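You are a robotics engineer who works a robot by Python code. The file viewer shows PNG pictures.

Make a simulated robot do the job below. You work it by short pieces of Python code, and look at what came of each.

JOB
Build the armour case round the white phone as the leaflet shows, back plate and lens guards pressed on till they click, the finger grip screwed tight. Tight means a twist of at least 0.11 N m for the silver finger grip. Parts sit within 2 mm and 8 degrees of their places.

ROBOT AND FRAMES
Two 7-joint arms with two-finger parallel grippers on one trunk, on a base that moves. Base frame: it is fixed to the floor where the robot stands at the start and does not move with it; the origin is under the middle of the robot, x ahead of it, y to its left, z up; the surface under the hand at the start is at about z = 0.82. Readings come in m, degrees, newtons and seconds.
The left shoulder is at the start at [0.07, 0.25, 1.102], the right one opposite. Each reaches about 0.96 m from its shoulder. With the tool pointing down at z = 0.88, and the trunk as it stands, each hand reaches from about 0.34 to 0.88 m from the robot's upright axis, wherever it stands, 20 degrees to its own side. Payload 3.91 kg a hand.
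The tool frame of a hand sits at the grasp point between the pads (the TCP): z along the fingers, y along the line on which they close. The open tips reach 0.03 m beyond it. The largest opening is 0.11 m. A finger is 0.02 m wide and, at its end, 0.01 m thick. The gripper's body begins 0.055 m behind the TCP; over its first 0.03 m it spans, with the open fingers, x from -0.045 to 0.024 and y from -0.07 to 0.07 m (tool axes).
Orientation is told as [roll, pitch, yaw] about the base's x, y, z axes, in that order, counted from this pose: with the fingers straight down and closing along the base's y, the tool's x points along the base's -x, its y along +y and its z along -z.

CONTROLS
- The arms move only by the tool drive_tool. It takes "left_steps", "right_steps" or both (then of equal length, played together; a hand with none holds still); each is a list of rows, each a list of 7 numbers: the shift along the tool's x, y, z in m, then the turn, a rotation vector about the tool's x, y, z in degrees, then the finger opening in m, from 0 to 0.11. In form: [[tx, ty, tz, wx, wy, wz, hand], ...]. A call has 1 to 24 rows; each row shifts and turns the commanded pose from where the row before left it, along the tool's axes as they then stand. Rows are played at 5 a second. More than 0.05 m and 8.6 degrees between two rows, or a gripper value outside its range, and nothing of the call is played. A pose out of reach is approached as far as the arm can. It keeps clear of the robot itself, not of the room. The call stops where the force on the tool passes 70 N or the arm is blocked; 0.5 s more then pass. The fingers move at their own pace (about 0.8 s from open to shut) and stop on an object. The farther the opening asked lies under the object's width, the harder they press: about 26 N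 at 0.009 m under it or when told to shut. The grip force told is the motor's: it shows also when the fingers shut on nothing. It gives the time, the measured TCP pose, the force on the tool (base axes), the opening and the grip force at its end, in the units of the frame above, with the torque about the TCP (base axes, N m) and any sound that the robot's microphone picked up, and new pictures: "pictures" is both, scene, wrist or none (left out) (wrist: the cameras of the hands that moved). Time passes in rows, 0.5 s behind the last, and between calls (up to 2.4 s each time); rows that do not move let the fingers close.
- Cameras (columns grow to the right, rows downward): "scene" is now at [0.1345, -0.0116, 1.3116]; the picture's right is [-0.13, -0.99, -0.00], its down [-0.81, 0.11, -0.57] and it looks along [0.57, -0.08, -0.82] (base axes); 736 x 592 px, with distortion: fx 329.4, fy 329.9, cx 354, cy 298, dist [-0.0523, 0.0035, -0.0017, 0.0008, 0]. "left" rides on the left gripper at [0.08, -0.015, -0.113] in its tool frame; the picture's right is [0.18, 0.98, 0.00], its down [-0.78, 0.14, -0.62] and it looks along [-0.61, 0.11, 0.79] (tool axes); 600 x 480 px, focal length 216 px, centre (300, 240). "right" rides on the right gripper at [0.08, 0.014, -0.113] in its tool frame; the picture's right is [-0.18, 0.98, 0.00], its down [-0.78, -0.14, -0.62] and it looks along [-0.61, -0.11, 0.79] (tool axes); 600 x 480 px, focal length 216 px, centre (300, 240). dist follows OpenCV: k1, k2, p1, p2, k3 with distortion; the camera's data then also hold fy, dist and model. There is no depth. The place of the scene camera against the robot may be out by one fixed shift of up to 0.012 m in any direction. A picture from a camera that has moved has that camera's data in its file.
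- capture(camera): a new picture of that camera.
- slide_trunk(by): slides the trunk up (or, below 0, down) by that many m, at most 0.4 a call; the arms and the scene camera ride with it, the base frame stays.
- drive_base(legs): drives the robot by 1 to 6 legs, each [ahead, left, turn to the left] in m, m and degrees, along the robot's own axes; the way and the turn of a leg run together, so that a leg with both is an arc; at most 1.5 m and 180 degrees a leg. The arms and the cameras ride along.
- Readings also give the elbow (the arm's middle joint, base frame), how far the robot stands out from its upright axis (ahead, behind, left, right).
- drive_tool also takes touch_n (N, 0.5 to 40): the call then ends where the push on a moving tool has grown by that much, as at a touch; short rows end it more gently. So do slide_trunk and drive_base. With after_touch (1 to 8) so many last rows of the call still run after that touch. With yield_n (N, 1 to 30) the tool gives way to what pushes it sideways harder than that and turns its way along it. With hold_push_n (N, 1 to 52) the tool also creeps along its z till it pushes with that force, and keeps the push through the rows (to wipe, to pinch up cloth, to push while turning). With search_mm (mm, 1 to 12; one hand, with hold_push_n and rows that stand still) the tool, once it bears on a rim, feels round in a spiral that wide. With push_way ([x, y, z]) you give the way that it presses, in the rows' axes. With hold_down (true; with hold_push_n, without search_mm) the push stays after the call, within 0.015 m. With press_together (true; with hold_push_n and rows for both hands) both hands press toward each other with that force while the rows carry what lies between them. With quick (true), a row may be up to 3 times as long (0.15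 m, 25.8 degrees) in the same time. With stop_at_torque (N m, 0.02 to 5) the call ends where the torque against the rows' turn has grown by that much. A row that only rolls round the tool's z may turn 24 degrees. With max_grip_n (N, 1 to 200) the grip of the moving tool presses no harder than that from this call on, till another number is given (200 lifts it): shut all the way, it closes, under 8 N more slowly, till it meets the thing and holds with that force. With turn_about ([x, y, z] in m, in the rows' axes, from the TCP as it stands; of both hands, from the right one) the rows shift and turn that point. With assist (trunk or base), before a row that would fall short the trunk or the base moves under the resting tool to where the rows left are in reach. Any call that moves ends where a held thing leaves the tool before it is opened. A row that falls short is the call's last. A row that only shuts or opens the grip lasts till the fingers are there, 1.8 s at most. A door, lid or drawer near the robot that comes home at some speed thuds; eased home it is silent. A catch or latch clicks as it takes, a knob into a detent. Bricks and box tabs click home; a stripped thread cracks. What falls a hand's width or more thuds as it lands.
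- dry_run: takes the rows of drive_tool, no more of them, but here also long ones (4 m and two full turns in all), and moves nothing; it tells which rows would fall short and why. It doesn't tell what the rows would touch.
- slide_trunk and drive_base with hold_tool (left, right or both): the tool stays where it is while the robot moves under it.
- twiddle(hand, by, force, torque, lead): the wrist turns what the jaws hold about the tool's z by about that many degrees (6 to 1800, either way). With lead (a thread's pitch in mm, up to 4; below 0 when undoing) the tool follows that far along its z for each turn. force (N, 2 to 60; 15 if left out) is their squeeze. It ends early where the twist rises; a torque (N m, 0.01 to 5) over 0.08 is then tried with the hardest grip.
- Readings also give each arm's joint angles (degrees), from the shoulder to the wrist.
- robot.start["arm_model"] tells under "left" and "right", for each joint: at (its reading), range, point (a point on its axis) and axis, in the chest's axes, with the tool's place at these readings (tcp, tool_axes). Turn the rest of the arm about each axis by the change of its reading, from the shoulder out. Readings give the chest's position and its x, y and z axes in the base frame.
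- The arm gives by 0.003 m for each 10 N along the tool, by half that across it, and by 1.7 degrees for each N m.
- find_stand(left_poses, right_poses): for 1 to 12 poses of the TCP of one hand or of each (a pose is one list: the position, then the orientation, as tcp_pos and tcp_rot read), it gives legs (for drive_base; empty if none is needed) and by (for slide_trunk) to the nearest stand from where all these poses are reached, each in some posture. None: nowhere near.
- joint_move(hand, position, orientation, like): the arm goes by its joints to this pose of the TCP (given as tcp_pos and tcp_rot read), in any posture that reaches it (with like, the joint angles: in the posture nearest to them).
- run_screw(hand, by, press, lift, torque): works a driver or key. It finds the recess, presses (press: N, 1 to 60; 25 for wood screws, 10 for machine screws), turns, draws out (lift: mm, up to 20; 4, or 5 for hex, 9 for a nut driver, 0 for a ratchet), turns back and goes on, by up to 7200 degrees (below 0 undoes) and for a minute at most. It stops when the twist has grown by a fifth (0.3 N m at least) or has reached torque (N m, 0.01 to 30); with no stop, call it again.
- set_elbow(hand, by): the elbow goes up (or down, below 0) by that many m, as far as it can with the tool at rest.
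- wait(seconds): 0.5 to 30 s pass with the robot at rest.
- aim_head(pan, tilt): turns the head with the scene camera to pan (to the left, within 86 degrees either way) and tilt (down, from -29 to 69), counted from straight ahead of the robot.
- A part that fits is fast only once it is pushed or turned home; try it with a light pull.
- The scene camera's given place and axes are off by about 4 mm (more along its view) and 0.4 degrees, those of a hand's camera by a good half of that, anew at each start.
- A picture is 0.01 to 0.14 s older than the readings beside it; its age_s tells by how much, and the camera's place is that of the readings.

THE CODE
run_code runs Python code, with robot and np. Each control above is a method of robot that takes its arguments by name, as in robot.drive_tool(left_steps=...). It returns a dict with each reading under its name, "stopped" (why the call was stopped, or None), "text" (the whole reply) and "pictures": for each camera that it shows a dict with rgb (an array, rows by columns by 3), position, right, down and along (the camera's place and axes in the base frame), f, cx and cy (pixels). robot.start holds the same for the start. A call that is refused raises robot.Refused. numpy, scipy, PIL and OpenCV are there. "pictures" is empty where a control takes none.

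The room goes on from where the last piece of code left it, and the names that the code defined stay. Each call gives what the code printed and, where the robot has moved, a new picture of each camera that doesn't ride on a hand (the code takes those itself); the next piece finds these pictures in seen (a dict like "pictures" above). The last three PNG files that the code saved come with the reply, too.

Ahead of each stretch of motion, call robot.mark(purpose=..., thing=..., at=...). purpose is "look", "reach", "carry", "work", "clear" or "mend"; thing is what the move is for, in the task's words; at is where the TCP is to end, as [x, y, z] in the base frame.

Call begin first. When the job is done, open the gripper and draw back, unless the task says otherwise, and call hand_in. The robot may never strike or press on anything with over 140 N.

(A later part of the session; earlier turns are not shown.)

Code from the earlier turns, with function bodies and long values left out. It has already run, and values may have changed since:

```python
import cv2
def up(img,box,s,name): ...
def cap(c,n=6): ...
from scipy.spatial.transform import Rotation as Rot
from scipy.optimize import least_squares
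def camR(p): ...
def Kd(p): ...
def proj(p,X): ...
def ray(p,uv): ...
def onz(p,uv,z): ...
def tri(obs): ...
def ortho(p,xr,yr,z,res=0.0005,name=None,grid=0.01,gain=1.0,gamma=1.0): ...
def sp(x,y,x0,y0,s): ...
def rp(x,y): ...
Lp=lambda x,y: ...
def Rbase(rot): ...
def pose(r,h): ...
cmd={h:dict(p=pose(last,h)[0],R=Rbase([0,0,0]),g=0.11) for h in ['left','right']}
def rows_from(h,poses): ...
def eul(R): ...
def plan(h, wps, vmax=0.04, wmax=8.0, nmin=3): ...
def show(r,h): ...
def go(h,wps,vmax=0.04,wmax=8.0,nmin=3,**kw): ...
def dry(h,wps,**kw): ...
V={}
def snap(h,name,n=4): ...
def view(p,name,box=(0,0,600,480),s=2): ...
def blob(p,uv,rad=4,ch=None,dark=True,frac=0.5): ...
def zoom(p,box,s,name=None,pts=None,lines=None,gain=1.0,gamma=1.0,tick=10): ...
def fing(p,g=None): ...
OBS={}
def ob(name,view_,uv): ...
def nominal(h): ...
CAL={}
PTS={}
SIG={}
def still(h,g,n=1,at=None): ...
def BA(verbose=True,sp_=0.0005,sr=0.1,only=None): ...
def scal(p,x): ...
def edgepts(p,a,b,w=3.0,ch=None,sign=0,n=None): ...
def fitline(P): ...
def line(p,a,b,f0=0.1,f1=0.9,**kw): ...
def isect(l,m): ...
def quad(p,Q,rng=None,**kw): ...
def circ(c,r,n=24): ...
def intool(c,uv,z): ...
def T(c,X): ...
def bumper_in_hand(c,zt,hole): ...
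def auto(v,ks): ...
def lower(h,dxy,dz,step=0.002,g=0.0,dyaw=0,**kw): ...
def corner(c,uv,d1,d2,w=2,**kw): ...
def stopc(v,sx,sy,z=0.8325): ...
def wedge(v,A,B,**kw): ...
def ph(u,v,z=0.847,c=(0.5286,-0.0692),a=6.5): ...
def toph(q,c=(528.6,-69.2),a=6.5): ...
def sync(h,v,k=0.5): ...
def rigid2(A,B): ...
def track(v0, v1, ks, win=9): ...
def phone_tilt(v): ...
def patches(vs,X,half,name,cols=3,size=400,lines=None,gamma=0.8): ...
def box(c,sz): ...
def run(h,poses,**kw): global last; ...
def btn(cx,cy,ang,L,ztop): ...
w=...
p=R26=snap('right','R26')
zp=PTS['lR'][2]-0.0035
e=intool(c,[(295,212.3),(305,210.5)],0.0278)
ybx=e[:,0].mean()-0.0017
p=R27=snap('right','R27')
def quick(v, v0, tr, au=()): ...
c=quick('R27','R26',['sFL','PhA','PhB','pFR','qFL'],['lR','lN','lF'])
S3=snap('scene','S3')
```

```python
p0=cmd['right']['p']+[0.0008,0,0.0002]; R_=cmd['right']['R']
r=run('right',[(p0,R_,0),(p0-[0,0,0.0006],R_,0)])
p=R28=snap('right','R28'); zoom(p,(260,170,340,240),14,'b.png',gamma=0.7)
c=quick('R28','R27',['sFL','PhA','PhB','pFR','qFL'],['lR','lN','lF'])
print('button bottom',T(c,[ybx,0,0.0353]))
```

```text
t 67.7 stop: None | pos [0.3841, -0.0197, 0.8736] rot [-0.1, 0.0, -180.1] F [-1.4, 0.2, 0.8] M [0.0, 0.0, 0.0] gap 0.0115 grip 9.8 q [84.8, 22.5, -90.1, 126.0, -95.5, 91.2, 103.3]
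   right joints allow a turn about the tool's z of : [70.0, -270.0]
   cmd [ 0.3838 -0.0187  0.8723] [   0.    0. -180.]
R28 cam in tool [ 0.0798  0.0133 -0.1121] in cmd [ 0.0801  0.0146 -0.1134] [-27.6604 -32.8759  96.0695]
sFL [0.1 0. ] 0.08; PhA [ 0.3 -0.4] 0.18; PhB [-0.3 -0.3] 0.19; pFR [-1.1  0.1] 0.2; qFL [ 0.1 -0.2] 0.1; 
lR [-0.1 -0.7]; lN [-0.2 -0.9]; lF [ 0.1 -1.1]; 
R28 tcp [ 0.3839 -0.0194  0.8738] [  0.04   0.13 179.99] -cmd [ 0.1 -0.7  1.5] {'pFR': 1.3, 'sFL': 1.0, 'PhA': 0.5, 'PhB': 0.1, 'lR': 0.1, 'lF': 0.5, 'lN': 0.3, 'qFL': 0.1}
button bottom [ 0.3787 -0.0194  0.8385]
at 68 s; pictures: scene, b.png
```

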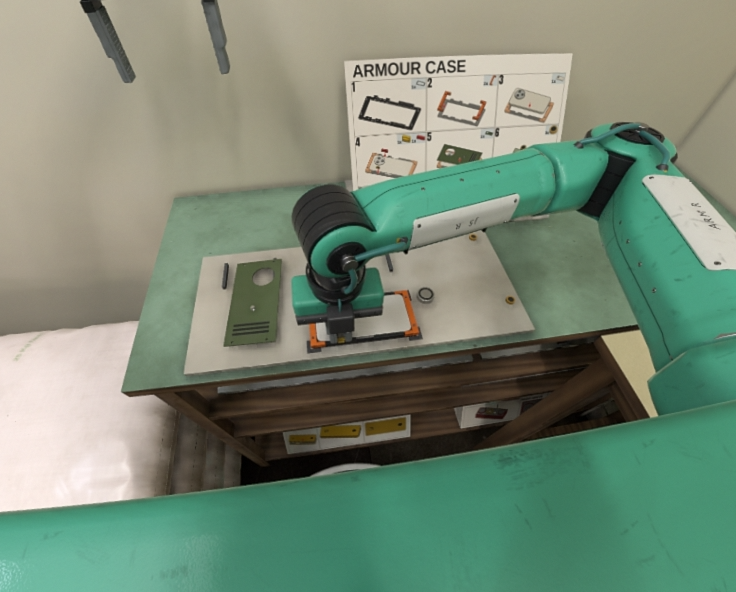

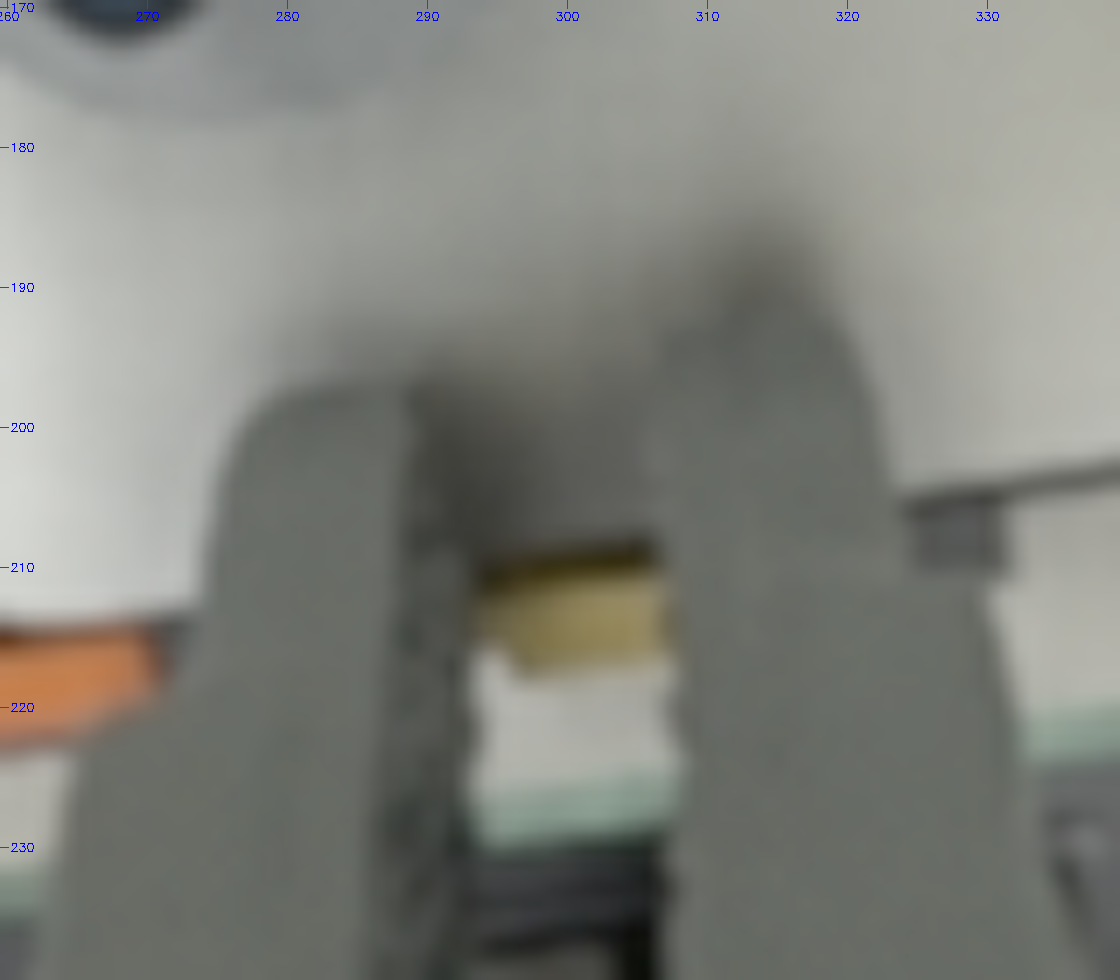

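```python
robot.mark(purpose='clear',thing='yellow button',at=[0.3838,-0.019,0.873])
r=run('right',still('right',0.018))
p=R29=snap('right','R29'); zoom(p,(260,170,340,240),14,'b.png',gamma=0.7)
S3=snap('scene','S3'); up(S3['rgb'],(295,290,385,365),12,'c.png')
```

```text
t 68.3 stop: None | pos [0.3841, -0.0198, 0.8726] rot [-0.1, -0.1, -180.1] F [-0.3, 0.4, 0.0] M [-0.03, -0.02, -0.02] gap 0.0182 grip 0.0 q [84.7, 22.4, -90.1, 125.9, -95.5, 91.2, 103.3]
   left_mean force : [0.17, 0.19, -0.03]
   right_mean force : [-0.47, 0.25, 0.35]
   right joints allow a turn about the tool's z of : [70.0, -270.0]
   cmd [ 0.3838 -0.0187  0.8723] [   0.    0. -180.]
R29 cam in tool [ 0.0812  0.014  -0.1128] in cmd [ 0.0817  0.0154 -0.1129] [-27.6444 -32.9226  95.9426]
at 68 s; pictures: scene, b.png, c.png
```

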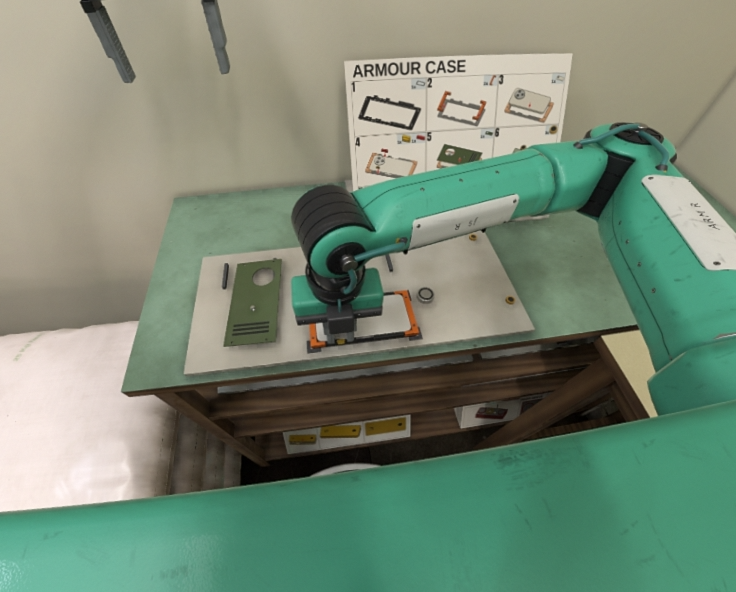

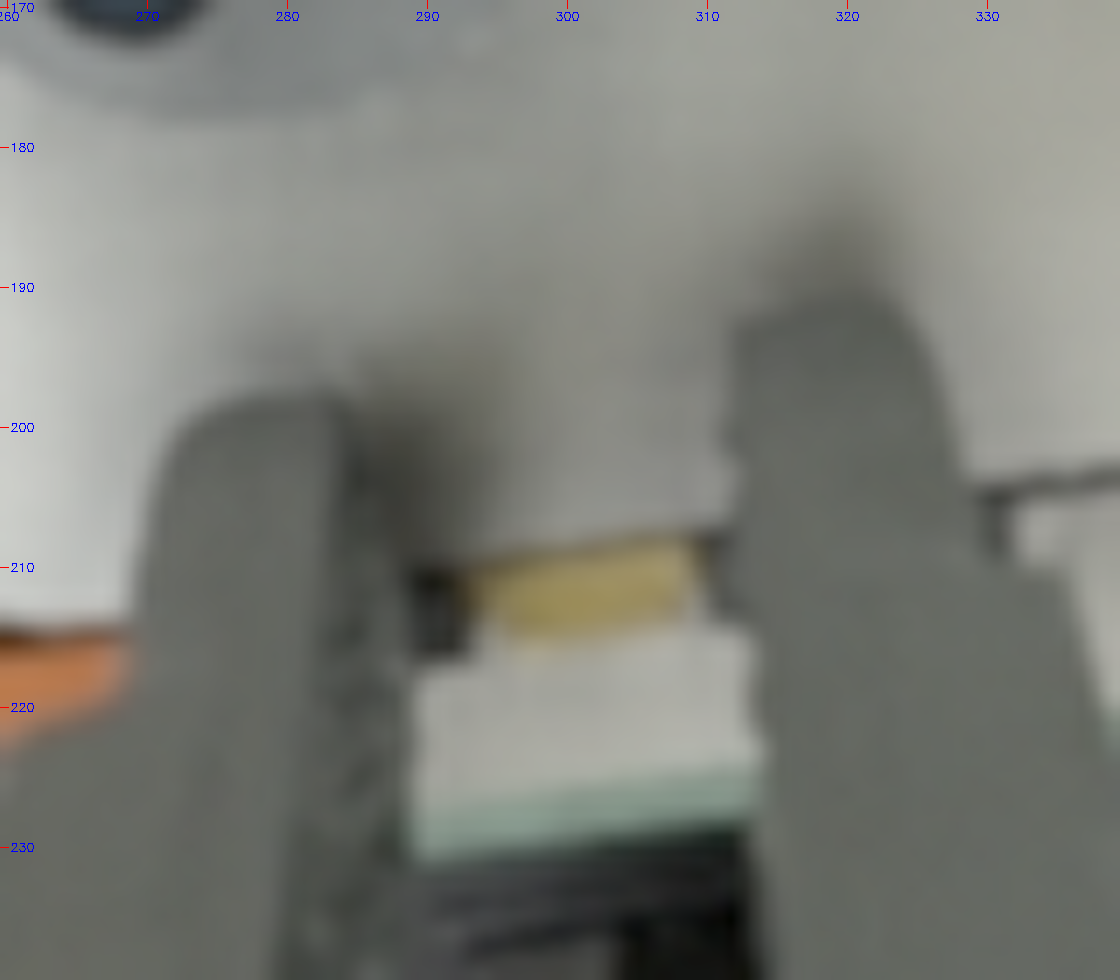

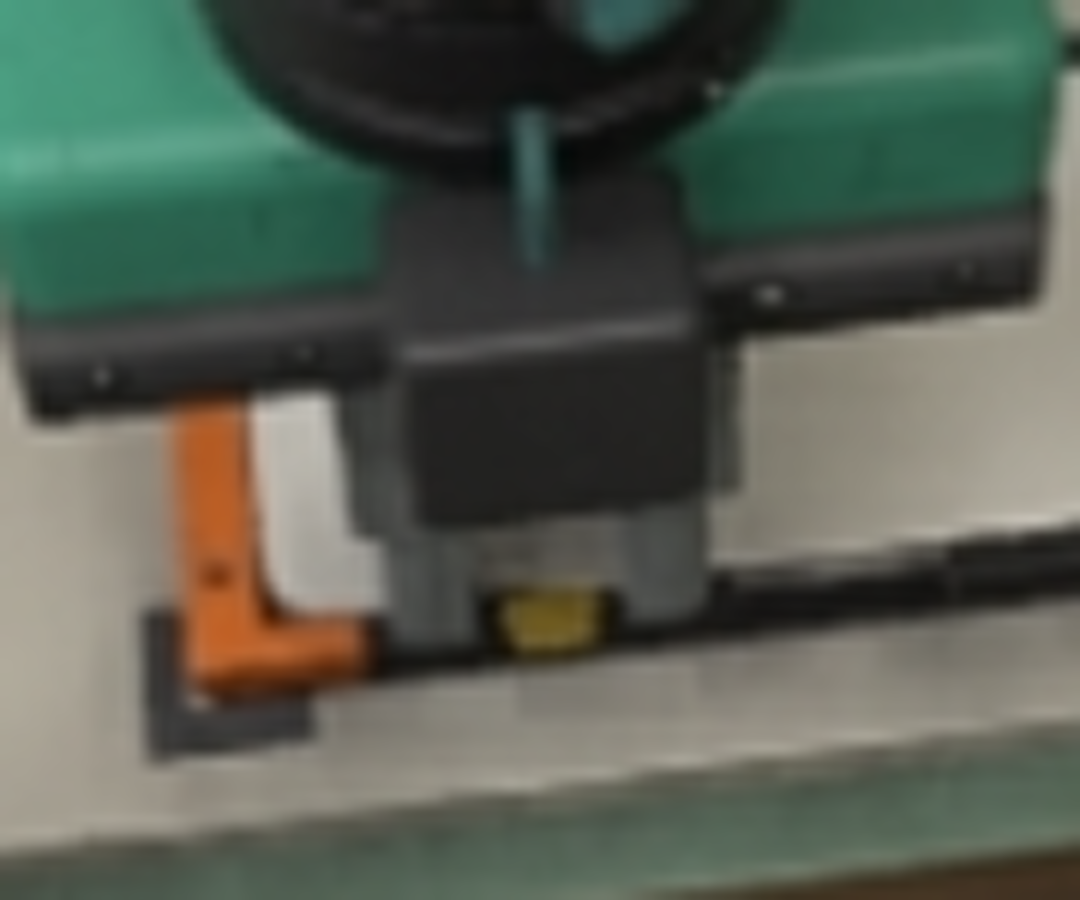

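```python
c=quick('R29','R28',['sFL','PhB','qFL'],['lR','lN','lF'])
# plate frame: u toward the camera hole, v to the left of u, w up; origin in the middle of the top face
def PT(x): return x[:3],Rot.from_euler('xyz',x[3:6],degrees=True).as_matrix()
x0=np.array([0.4789,0.1178,0.839,-4.9,-0.55,-4.05,0.085,0.042])
def PW(x,uvw): o,R=PT(x); return o+np.array(uvw,float)@R.T
segs=[('R10','u',-1,(-0.038,0.038)),('R11','u',-1,(-0.038,0.038)),('R18','u',-1,(-0.038,0.025)),('R26','u',-1,(-0.038,0.038)),('R20','u',-1,(-0.038,0.038)),
('R20','u',1,(-0.02,0.025)),('R6','u',1,(-0.025,0.038)),('R7','u',1,(-0.025,0.036)),
('R10','v',1,(-0.08,0.0)),('R11','v',1,(-0.08,-0.01)),('R26','v',1,(-0.08,-0.005)),('R20','v',1,(-0.08,0.015)),('R24','v',1,(-0.07,0.08)),
('R18','v',-1,(-0.08,0.04)),('R19','v',-1,(-0.08,0.04)),('L0','v',-1,(0.0,0.08))]
gch=[-0.5,1,-0.5]
def plate_edges(x,segs,w=2.5,ch=None):
    E=[]
    for v,ax,s,(a,b) in segs:
        c=CAL[v]; P=[[s*x[6],a,0],[s*x[6],b,0]] if ax=='u' else [[a,s*x[7],0],[b,s*x[7],0]]
        A,B=proj(c,PW(x,P)); l=fitline(edgepts(c,A,B,w,ch=ch)); E.append((v,ax,s,a,b,l))
    return E
def eres(x,E):
    r=[]
    for v,ax,s,a,b,l in E:
        P=[[s*x[6],a,0],[s*x[6],b,0]] if ax=='u' else [[a,s*x[7],0],[b,s*x[7],0]]
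        r+=list(proj(CAL[v],PW(x,P))@l[:2]+l[2])
    return np.array(r)
x=x0
for it in range(2):
    E=plate_edges(x,segs); s=least_squares(eres,x,args=(E,),x_scale=[1e-3]*3+[1]*3+[1e-3]*2,loss='soft_l1',f_scale=0.4); x=s.x
print(x,s.fun.round(1)); PX=x
o,R_=PT(x)
for k in('PhA','PhB','PhC','PhD','stud'): print(k,R_.T@(PTS[k]-o))
out=lambda z:PW(x,[[x[6],x[7],z],[x[6],-x[7],z],[-x[6],-x[7],z],[-x[6],x[7],z],[x[6],x[7],z]])
print(out(0))
patches(['R20','R6','R7','R22'],out(0)[1],0.014,'a.png',cols=2,size=550,lines=[out(0),out(-0.0025)],gamma=0.5)
patches(['R26','R10','R11','R20'],out(0)[2],0.014,'b.png',cols=2,size=550,lines=[out(0),out(-0.0025)],gamma=0.5)
patches(['R24','R25'],out(0)[0],0.014,'c.png',cols=2,size=550,lines=[out(0),out(-0.0025)],gamma=0.5)
```

```text
sFL [ 0.9 -1.8] 0.03; PhB [ 0.5 -1.1] 0.2; qFL [ 0.9 -2. ] 0.06; 
lR [ 0.9 -2.1]; lN [ 0.7 -2.1]; lF [ 1.  -2.5]; 
R29 tcp [ 0.3838 -0.0191  0.8733] [ -0.07  -0.01 180.  ] -cmd [ 0.  -0.4  1. ] {'sFL': 1.2, 'PhB': 0.4, 'lR': 0.1, 'lF': 0.4, 'lN': 0.2, 'qFL': 0.1}
[ 0.4788  0.1178  0.8389 -4.9625 -0.8352 -4.1543  0.0853  0.0422] [-0.3 -0.  -0.4 -0.4  0.6  0.3  0.2  0.2  1.9 -0.6 -0.7  3.1 -0.1  0.1  0.1 -0.2  0.1  0.   0.1  0.3 -0.2 -0.1 -0.1 -0.1 -0.6 -0.2  0.2 -0.1 -0.1
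  0.1  0.  -0.2]
PhA [-0.0802 -0.0281  0.001 ]
PhB [-0.0803  0.0278  0.0009]
PhC [ 0.0805 -0.0279  0.0004]
PhD [0.0805 0.028  0.0004]
stud [-0.0198  0.0001  0.0049]
[[0.5669 0.1535 0.8365]
 [0.5607 0.0696 0.8438]
 [0.3906 0.082  0.8413]
 [0.3968 0.1659 0.834 ]
 [0.5669 0.1535 0.8365]]
at 68 s; pictures: a.png, b.png, c.png
```

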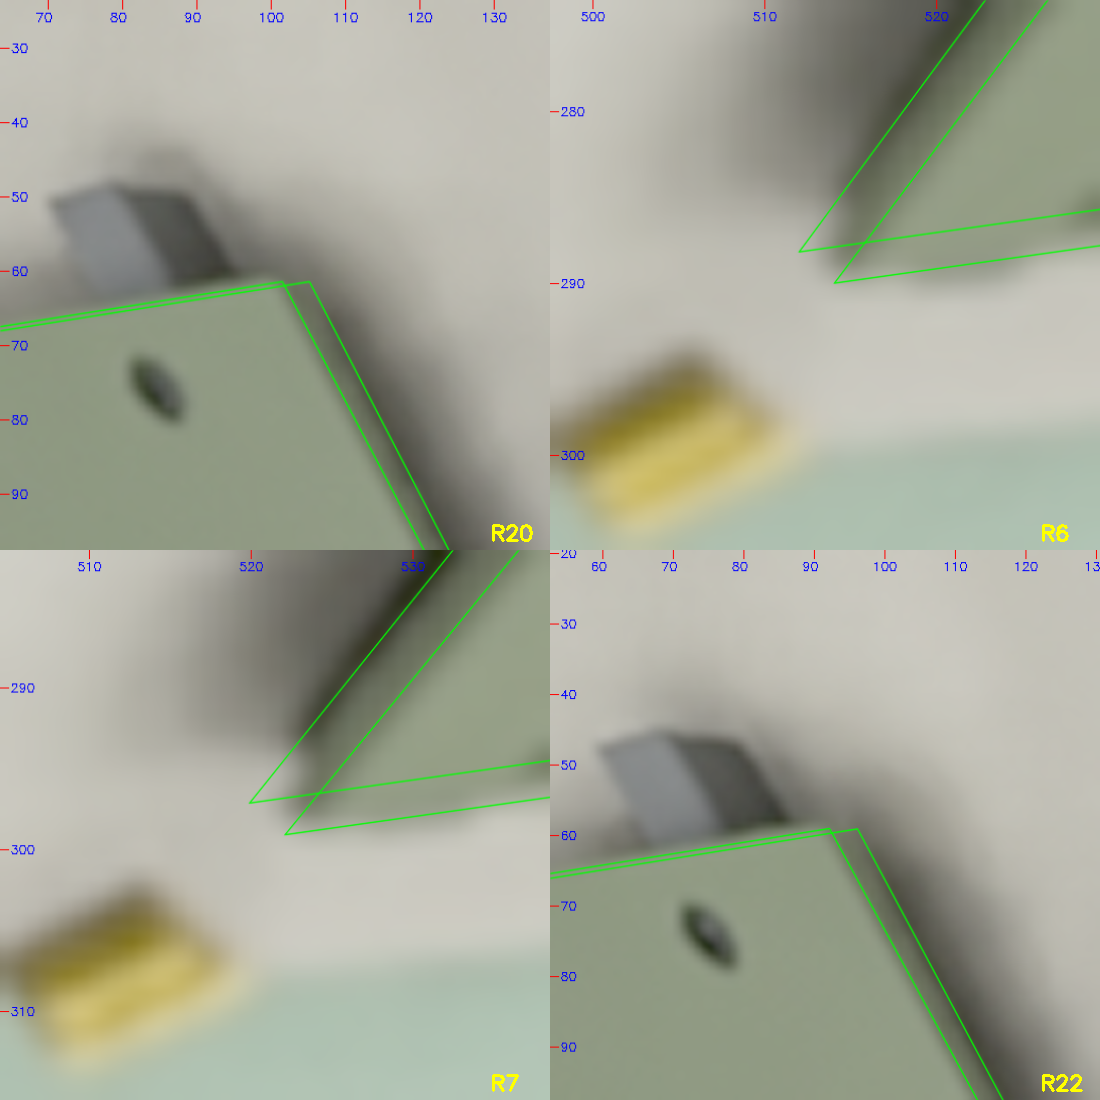

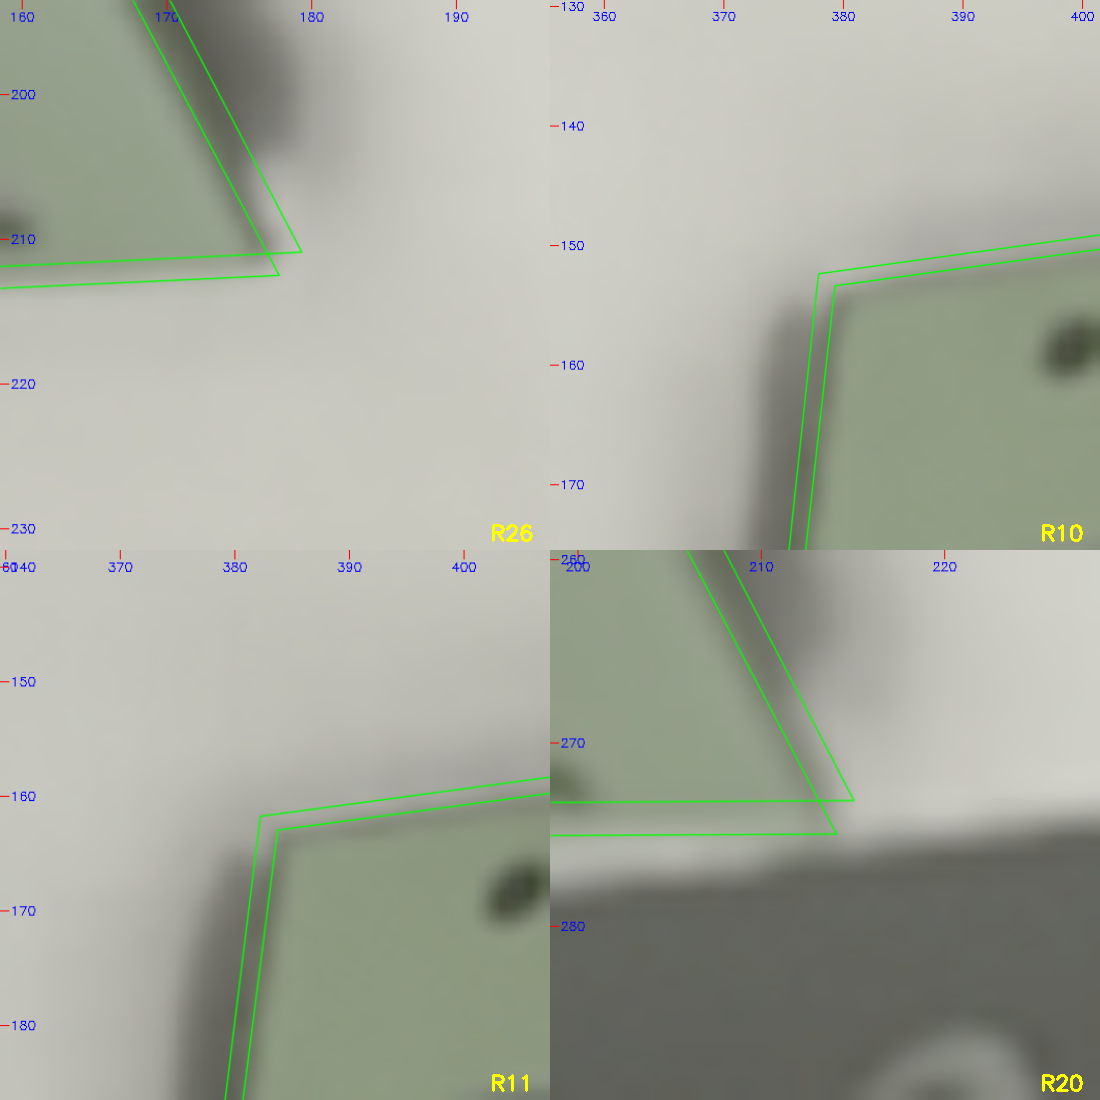

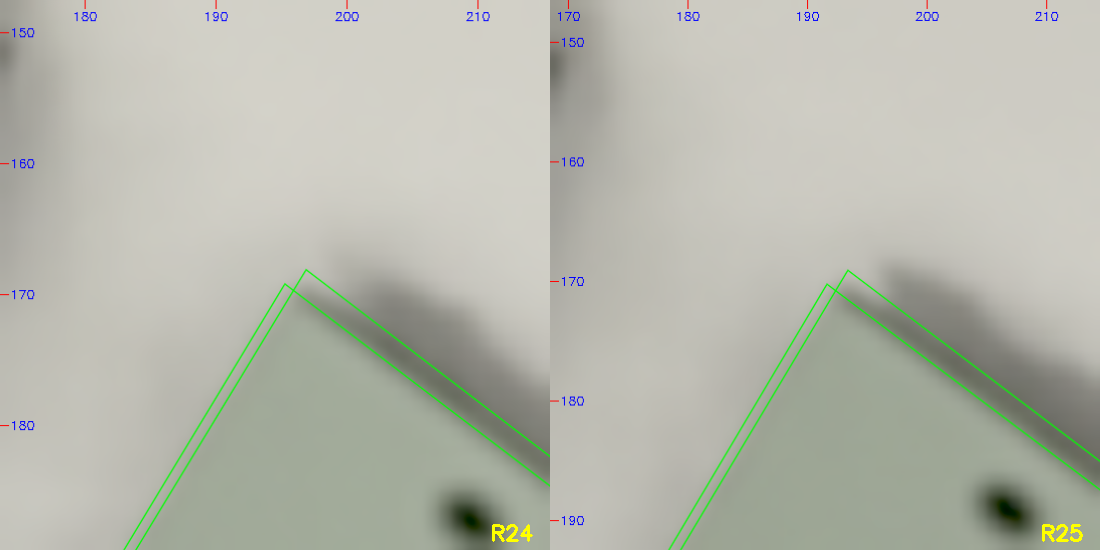

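```python
PX=np.array([0.4788,0.1178,0.8394,-4.9,-0.7,-4.12,0.085,0.042])
o,Rp=PT(PX); Rt=Rp@np.diag([1.,-1,-1]); e=eul(Rt); e[2]-=360; print(e)
EP=e
grasp=o+Rp[:,2]*(0.03-0.0035); hov=o+Rp[:,2]*0.04
w=[([0.385,-0.017,0.890],-180,0.024),([0.43,0.05,0.905],[e[0]/2,e[1]/2,-182],0.07),(hov+[-0.003,-0.003,0.013],e,0.098),(hov,e,0.098)]
dry('right',w,vmax=0.03)
robot.mark(purpose='reach',thing='back plate',at=[float(t) for t in grasp])
r=go('right',w,vmax=0.03)
p=R30=snap('right','R30'); view(p,'a.png')
S3=snap('scene','S3'); up(S3['rgb'],(290,275,440,365),8,'c.png')
```

```text
[   4.9     0.7  -184.12]
12 rows; every row is in reach
t 71.1 stop: None | pos [0.4801, 0.1203, 0.8803] rot [4.9, 0.6, 175.8] F [0.5, -0.4, 0.5] M [-0.02, 0.02, -0.03] gap 0.0965 grip 0.1 q [87.3, 0.7, -90.5, 93.2, -93.0, 94.6, 96.7]
   right joints allow a turn about the tool's z of : [80.0, -260.0]
   cmd [0.4786 0.1212 0.8793] [  4.9    0.7  175.88]
R30 cam in tool [ 0.0814  0.014  -0.1127] in cmd [ 0.0832  0.015  -0.1135] [-27.562  -33.0352  96.14  ]
at 71 s; pictures: scene, a.png, c.png
```

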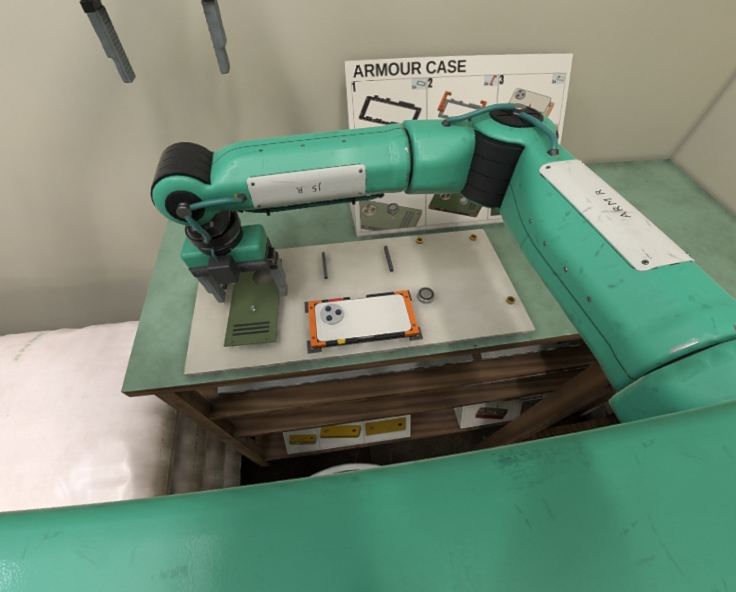

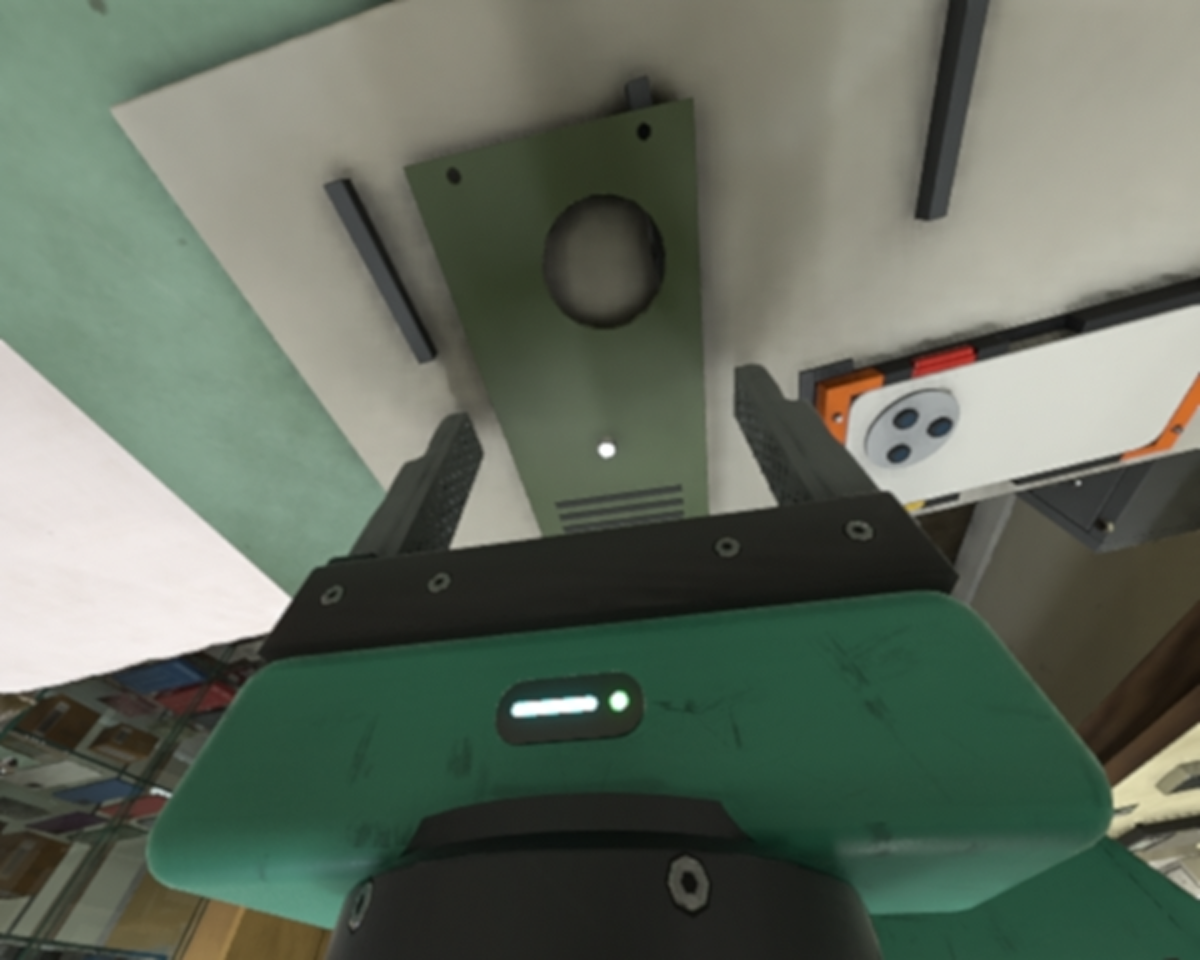

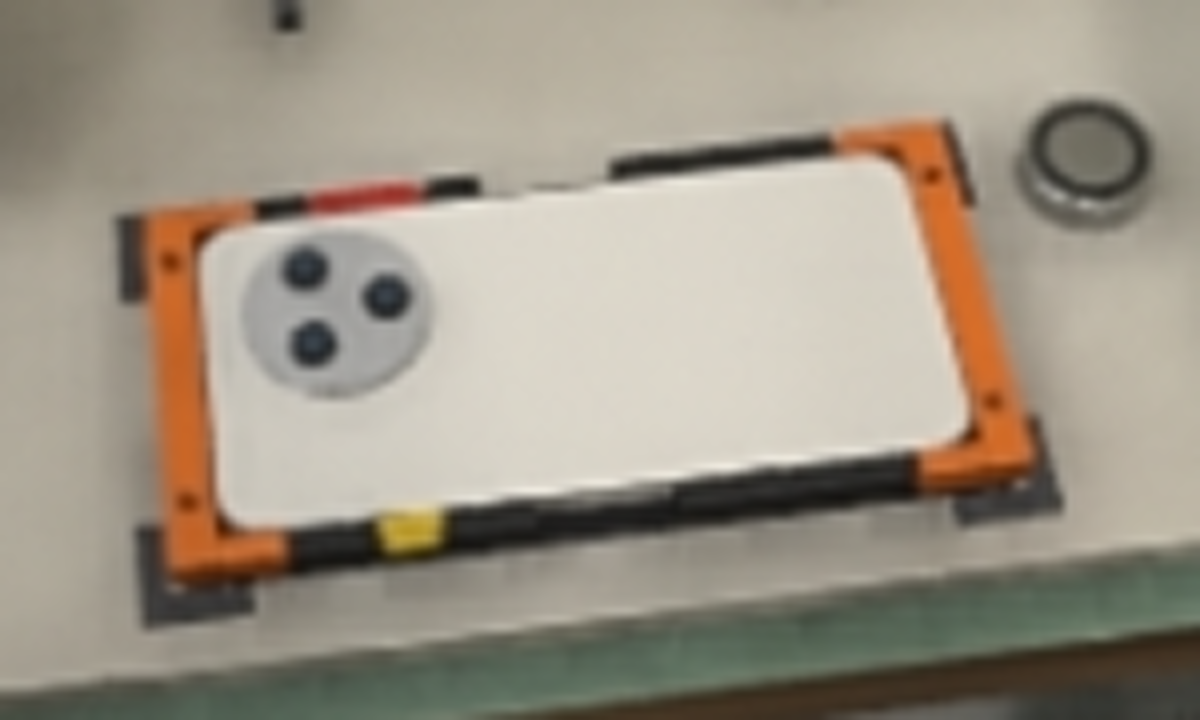

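```python
ob('PhC','R30',blob(R30,Lp(644,131),7,1)); ob('PhD','R30',blob(R30,Lp(454,176),7,1)); ob('stud','R30',blob(R30,Lp(607,450),7,2,False)); ob('matFL','R30',Lp(110,108)); ob('qFL','R30',Lp(839,418))
for k in ('sFL','pFR'):
    for v in('R27','R28','R29'): OBS[k].pop(v,None)
c=quick('R30','R29',[],['lR','lN','lF']); BA(only=['R30'])
segs2=[s for s in segs if not(s[0]=='R20' and s[1]=='u')]+[('R30','u',1,(-0.015,0.038)),('R30','v',1,(-0.05,0.08)),('R30','v',-1,(-0.05,0.08))]
x=PX
for it in range(2):
    E=plate_edges(x,segs2); s=least_squares(eres,x,args=(E,),x_scale=[1e-3]*3+[1]*3+[1e-3]*2,loss='soft_l1',f_scale=0.4); x=s.x
print(x,s.fun.round(1))
o,R_=PT(x)
for k in('PhA','PhB','PhC','PhD','stud'): print(k,R_.T@(PTS[k]-o))
c=CAL['R30']; print('plate in tool',c['R'].T@(o-c['tcp']))
zoom(c,(395,160,515,265),10,'a.png',gamma=0.7)
```

```text
lR [ 0.3 -1.1]; lN [ 0.2 -1. ]; lF [ 0.2 -1.2]; 
R30 tcp [0.4799 0.1201 0.8798] [  4.95   0.59 175.7 ] -cmd [ 1.3 -1.1  0.5] {'lR': 0.1, 'lF': 0.1, 'lN': 0.1, 'qFL': 0.7, 'PhC': 0.3, 'PhD': 0.1, 'matFL': 1.6, 'stud': 0.2}
cost 82.1 mountL [ 0.66 -0.19  1.2  -0.03  0.11  0.29] mountR [-0.99 -0.15 -0.9  -0.   -0.13  0.08] sd [1.24 1.08 1.05 0.15 0.17 0.14 0.25 0.21 0.2  0.05 0.07 0.06]
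R30 tcp [0.4802 0.1201 0.8801] [  4.9    0.62 175.72] dev [-1.5 -0.6 -0.2 -0.1  0.2 -0.9] -cmd [ 1.6 -1.1  0.8]
lR [ 0.4277 -0.0204  0.8458] [0.2 0.2 0.4] R17:0.1 R20:0.1 R21:0.1 R22:0.1 R23:0.2 R26:0.0 R27:0.1 R28:0.1 R29:0.0 R30:0.1
lF [ 0.4369 -0.0047  0.8456] [0.2 0.2 0.4] R17:0.2 R23:0.4 R26:0.0 R27:0.1 R28:0.1 R29:0.1 R30:0.0
lN [ 0.4186 -0.0047  0.8458] [0.2 0.2 0.4] R17:0.1 R20:0.1 R21:0.1 R22:0.1 R23:0.1 R26:0.1 R27:0.1 R28:0.2 R29:0.1 R30:0.0
qFL [0.4445 0.023  0.8443] [0.2 0.2 0.4] R20:0.4 R17:0.5 R18:0.6 R26:0.4 R27:0.3 R28:0.2 R29:0.3 R30:0.5
PhC [0.5571 0.0842 0.8427] [0.2 0.2 0.4] R20:0.1 R6:0.2 L0:0.1 R21:0.0 R22:0.0 R23:0.0 R30:0.0
PhD [0.5612 0.1398 0.8379] [0.3 0.3 0.4] R20:0.1 R6:0.0 L0:0.2 R24:0.0 R25:0.1 R30:0.1
matFL [0.5981 0.2219 0.8324] [0.4 0.6 0.7] R24:0.2 L0:0.5 R25:0.3 R30:0.2
stud [0.459  0.1196 0.8435] [0.3 0.3 0.4] R26:0.4 R18:0.1 R10:0.4 R20:0.3 R30:0.3
[ 0.4792  0.1176  0.8386 -4.6651 -0.7082 -4.0832  0.0856  0.0423] [-0.3 -0.  -0.3 -0.4  0.5  0.4 -0.   0.3 -0.1  0.3  0.1 -0.4  0.1  0.   0.1  0.2 -0.2 -0.2 -0.1 -0.2 -0.4 -0.2  0.1  0.1  0.  -0.2 -0.1 -0.2 -2.
  0.6 -0.3  0.2  0.3  0.1]
PhA [-0.0807 -0.0279  0.0013]
PhB [-0.0806  0.028   0.0007]
PhC [ 0.0801 -0.0279  0.0008]
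PhD [0.0802 0.028  0.0006]
stud [-0.0202  0.0002  0.0052]
plate in tool [-0.0012 -0.001   0.0415]
at 71 s; pictures: a.png
```

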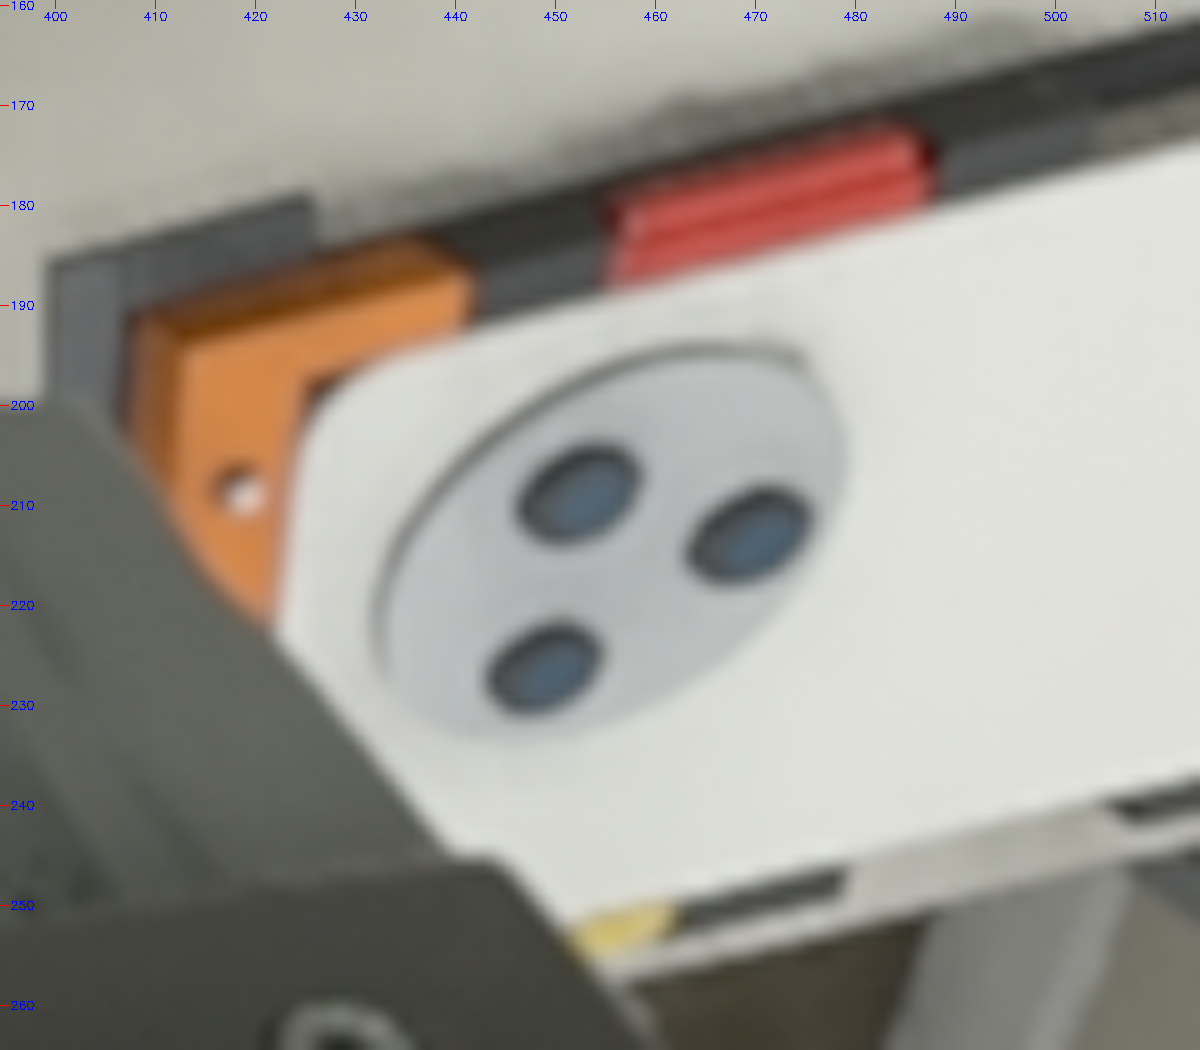

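```python
o,Rp=PT(PX); R_=cmd['right']['R']; p0=cmd['right']['p'].copy(); tgt=o+Rp[:,2]*0.0255+[-0.0003,0.0002,0]
n=7; r=run('right',[(p0+(tgt-p0)*f,R_,0.093) for f in(0.2,0.45,0.65,0.78,0.87,0.94,1.0)],touch_n=3)
r=run('right',still('right',0.0),max_grip_n=20)
p=R31=snap('right','R31'); view(p,'a.png')
c=quick('R31','R30',['matFL','qFL'],['lR','lN','lF'])
print('plate in tool',c['R'].T@(o-c['tcp']))
```

```text
t 73.1 stop: stopped in row 7 (right hand): the force on the tool changed by as much as was asked; the commanded pose now lies on the row's line, as far along as the tool got | pos [0.4768, 0.1199, 0.8676] rot [4.9, 0.6, 175.8] F [0.5, -0.7, -0.2] M [0.02, 0.02, -0.01] gap 0.0925 grip 0.0 q [86.3, 0.7, -91.4, 93.2, -94.0, 93.7, 96.8]
   right joints allow a turn about the tool's z of : [80.0, -260.0]
   stopped in row 7 (right hand) : the force on the tool changed by as much as was asked; the commanded pose now lies on the row's line, as far along as the tool got
   cmd [0.4784 0.1204 0.8675] [  4.9    0.7  175.88]
t 74.0 stop: None | pos [0.4766, 0.1193, 0.8671] rot [5.1, 0.9, 175.7] F [-0.7, -0.7, 0.0] M [-0.01, 0.04, -0.04] gap 0.0833 grip 18.0 q [86.4, 0.6, -91.5, 93.4, -94.2, 93.8, 97.2]
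   left_mean force : [-0.59, 0.2, 0.27]
   right_mean force : [-0.02, -0.17, -0.01]
   right joints allow a turn about the tool's z of : [80.0, -260.0]
   cmd [0.4784 0.1204 0.8675] [  4.9    0.7  175.88]
R31 cam in tool [ 0.0809  0.0131 -0.1125] in cmd [ 0.0788  0.0142 -0.1123] [-27.6358 -32.9933  96.1206]
matFL [4.5 3. ] 0.11; qFL [0.6 0.7] 0.13; 
lR [0.7 0.4]; lN [0.8 0.4]; lF [0.8 0.6]; 
R31 tcp [0.4781 0.1205 0.8672] [  5.06   0.97 175.66] -cmd [-0.3  0.1 -0.4] {'lR': 0.1, 'lF': 0.1, 'lN': 0.0, 'qFL': 0.2, 'matFL': 0.4}
plate in tool [0.0005 0.0002 0.0279]
at 74 s; pictures: scene, a.png
```

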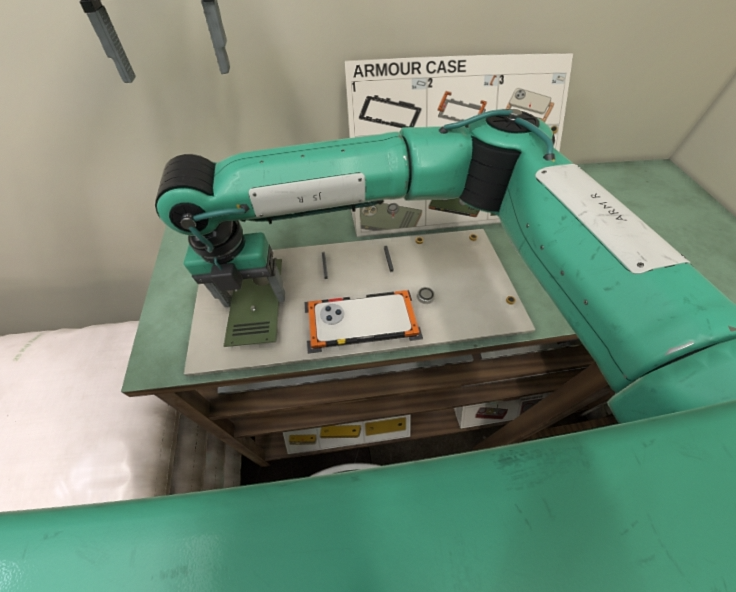

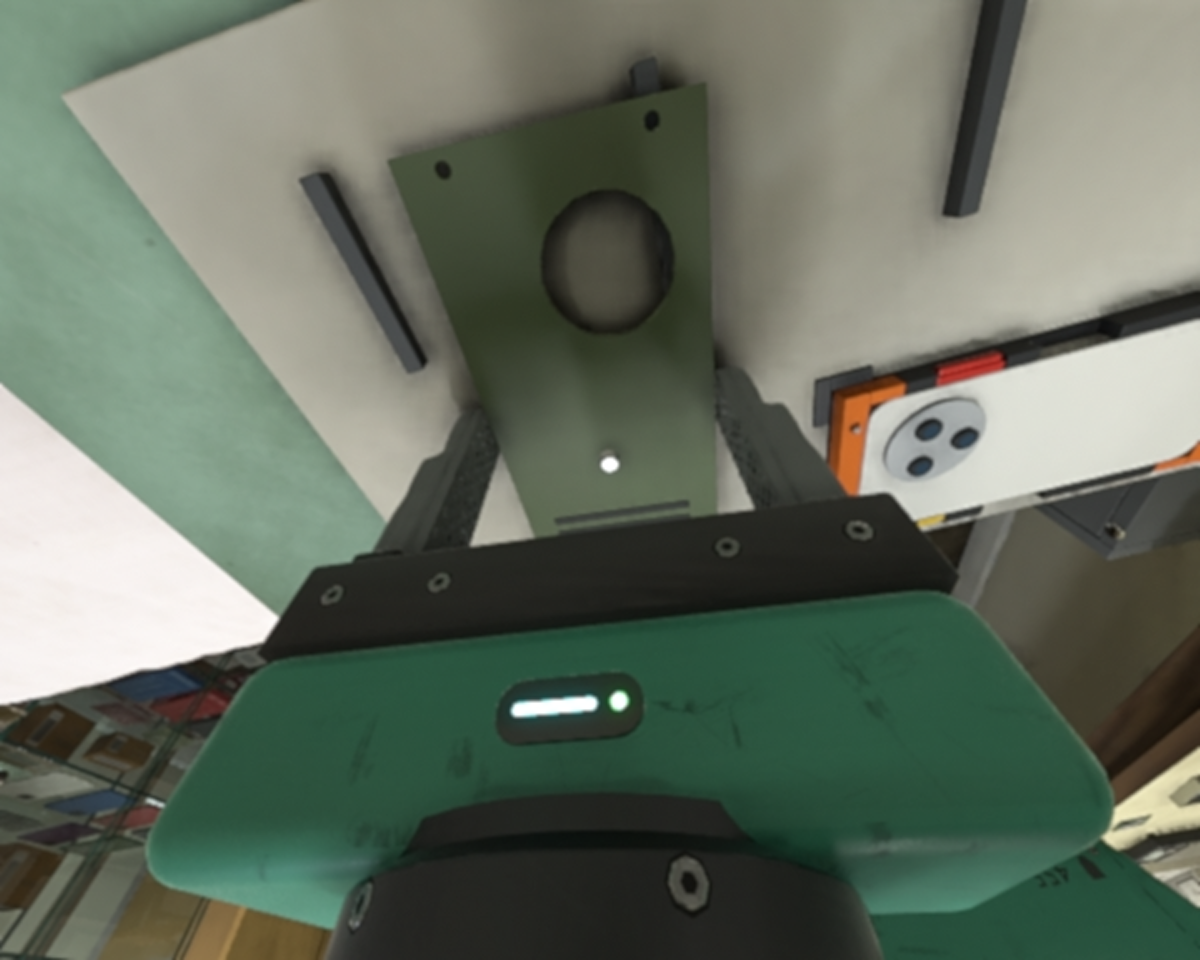

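```python
e=EP; tgt=[0.4164,-0.0578,0.8785]
w=[([0.478,0.119,0.890],[3.5,0.5,-181],0),([0.45,0.035,0.908],[0.8,0.1,-138],0),([0.418,-0.053,0.893],-93,0),(tgt,-90,0)]
dry('right',w,vmax=0.02,wmax=7.5)
robot.mark(purpose='carry',thing='back plate',at=[0.4164,-0.0578,0.873])
r=go('right',w,vmax=0.02,wmax=7.5)
p=R32=snap('right','R32'); view(p,'a.png'); zoom(p,(170,20,390,260),5,'b.png',gamma=0.7)
S3=snap('scene','S3'); up(S3['rgb'],(290,275,440,365),8,'c.png')
```

```text
21 rows; every row is in reach
t 78.5 stop: None | pos [0.4155, -0.0577, 0.877] rot [-0.1, 0.0, -90.0] F [0.1, 0.6, -0.7] M [-0.01, 0.02, 0.02] gap 0.0831 grip 17.9 q [85.5, 29.3, -89.5, 125.0, -94.4, 90.9, 5.6]
   right joints allow a turn about the tool's z of : [170.0, -170.0]
   cmd [ 0.4164 -0.0578  0.8785] [  0.   0. -90.]
R32 cam in tool [ 0.0806  0.0151 -0.1138] in cmd [ 0.0807  0.0144 -0.1123] [-27.6546 -33.1371  96.0901]
at 79 s; pictures: scene, a.png, b.png, c.png
```

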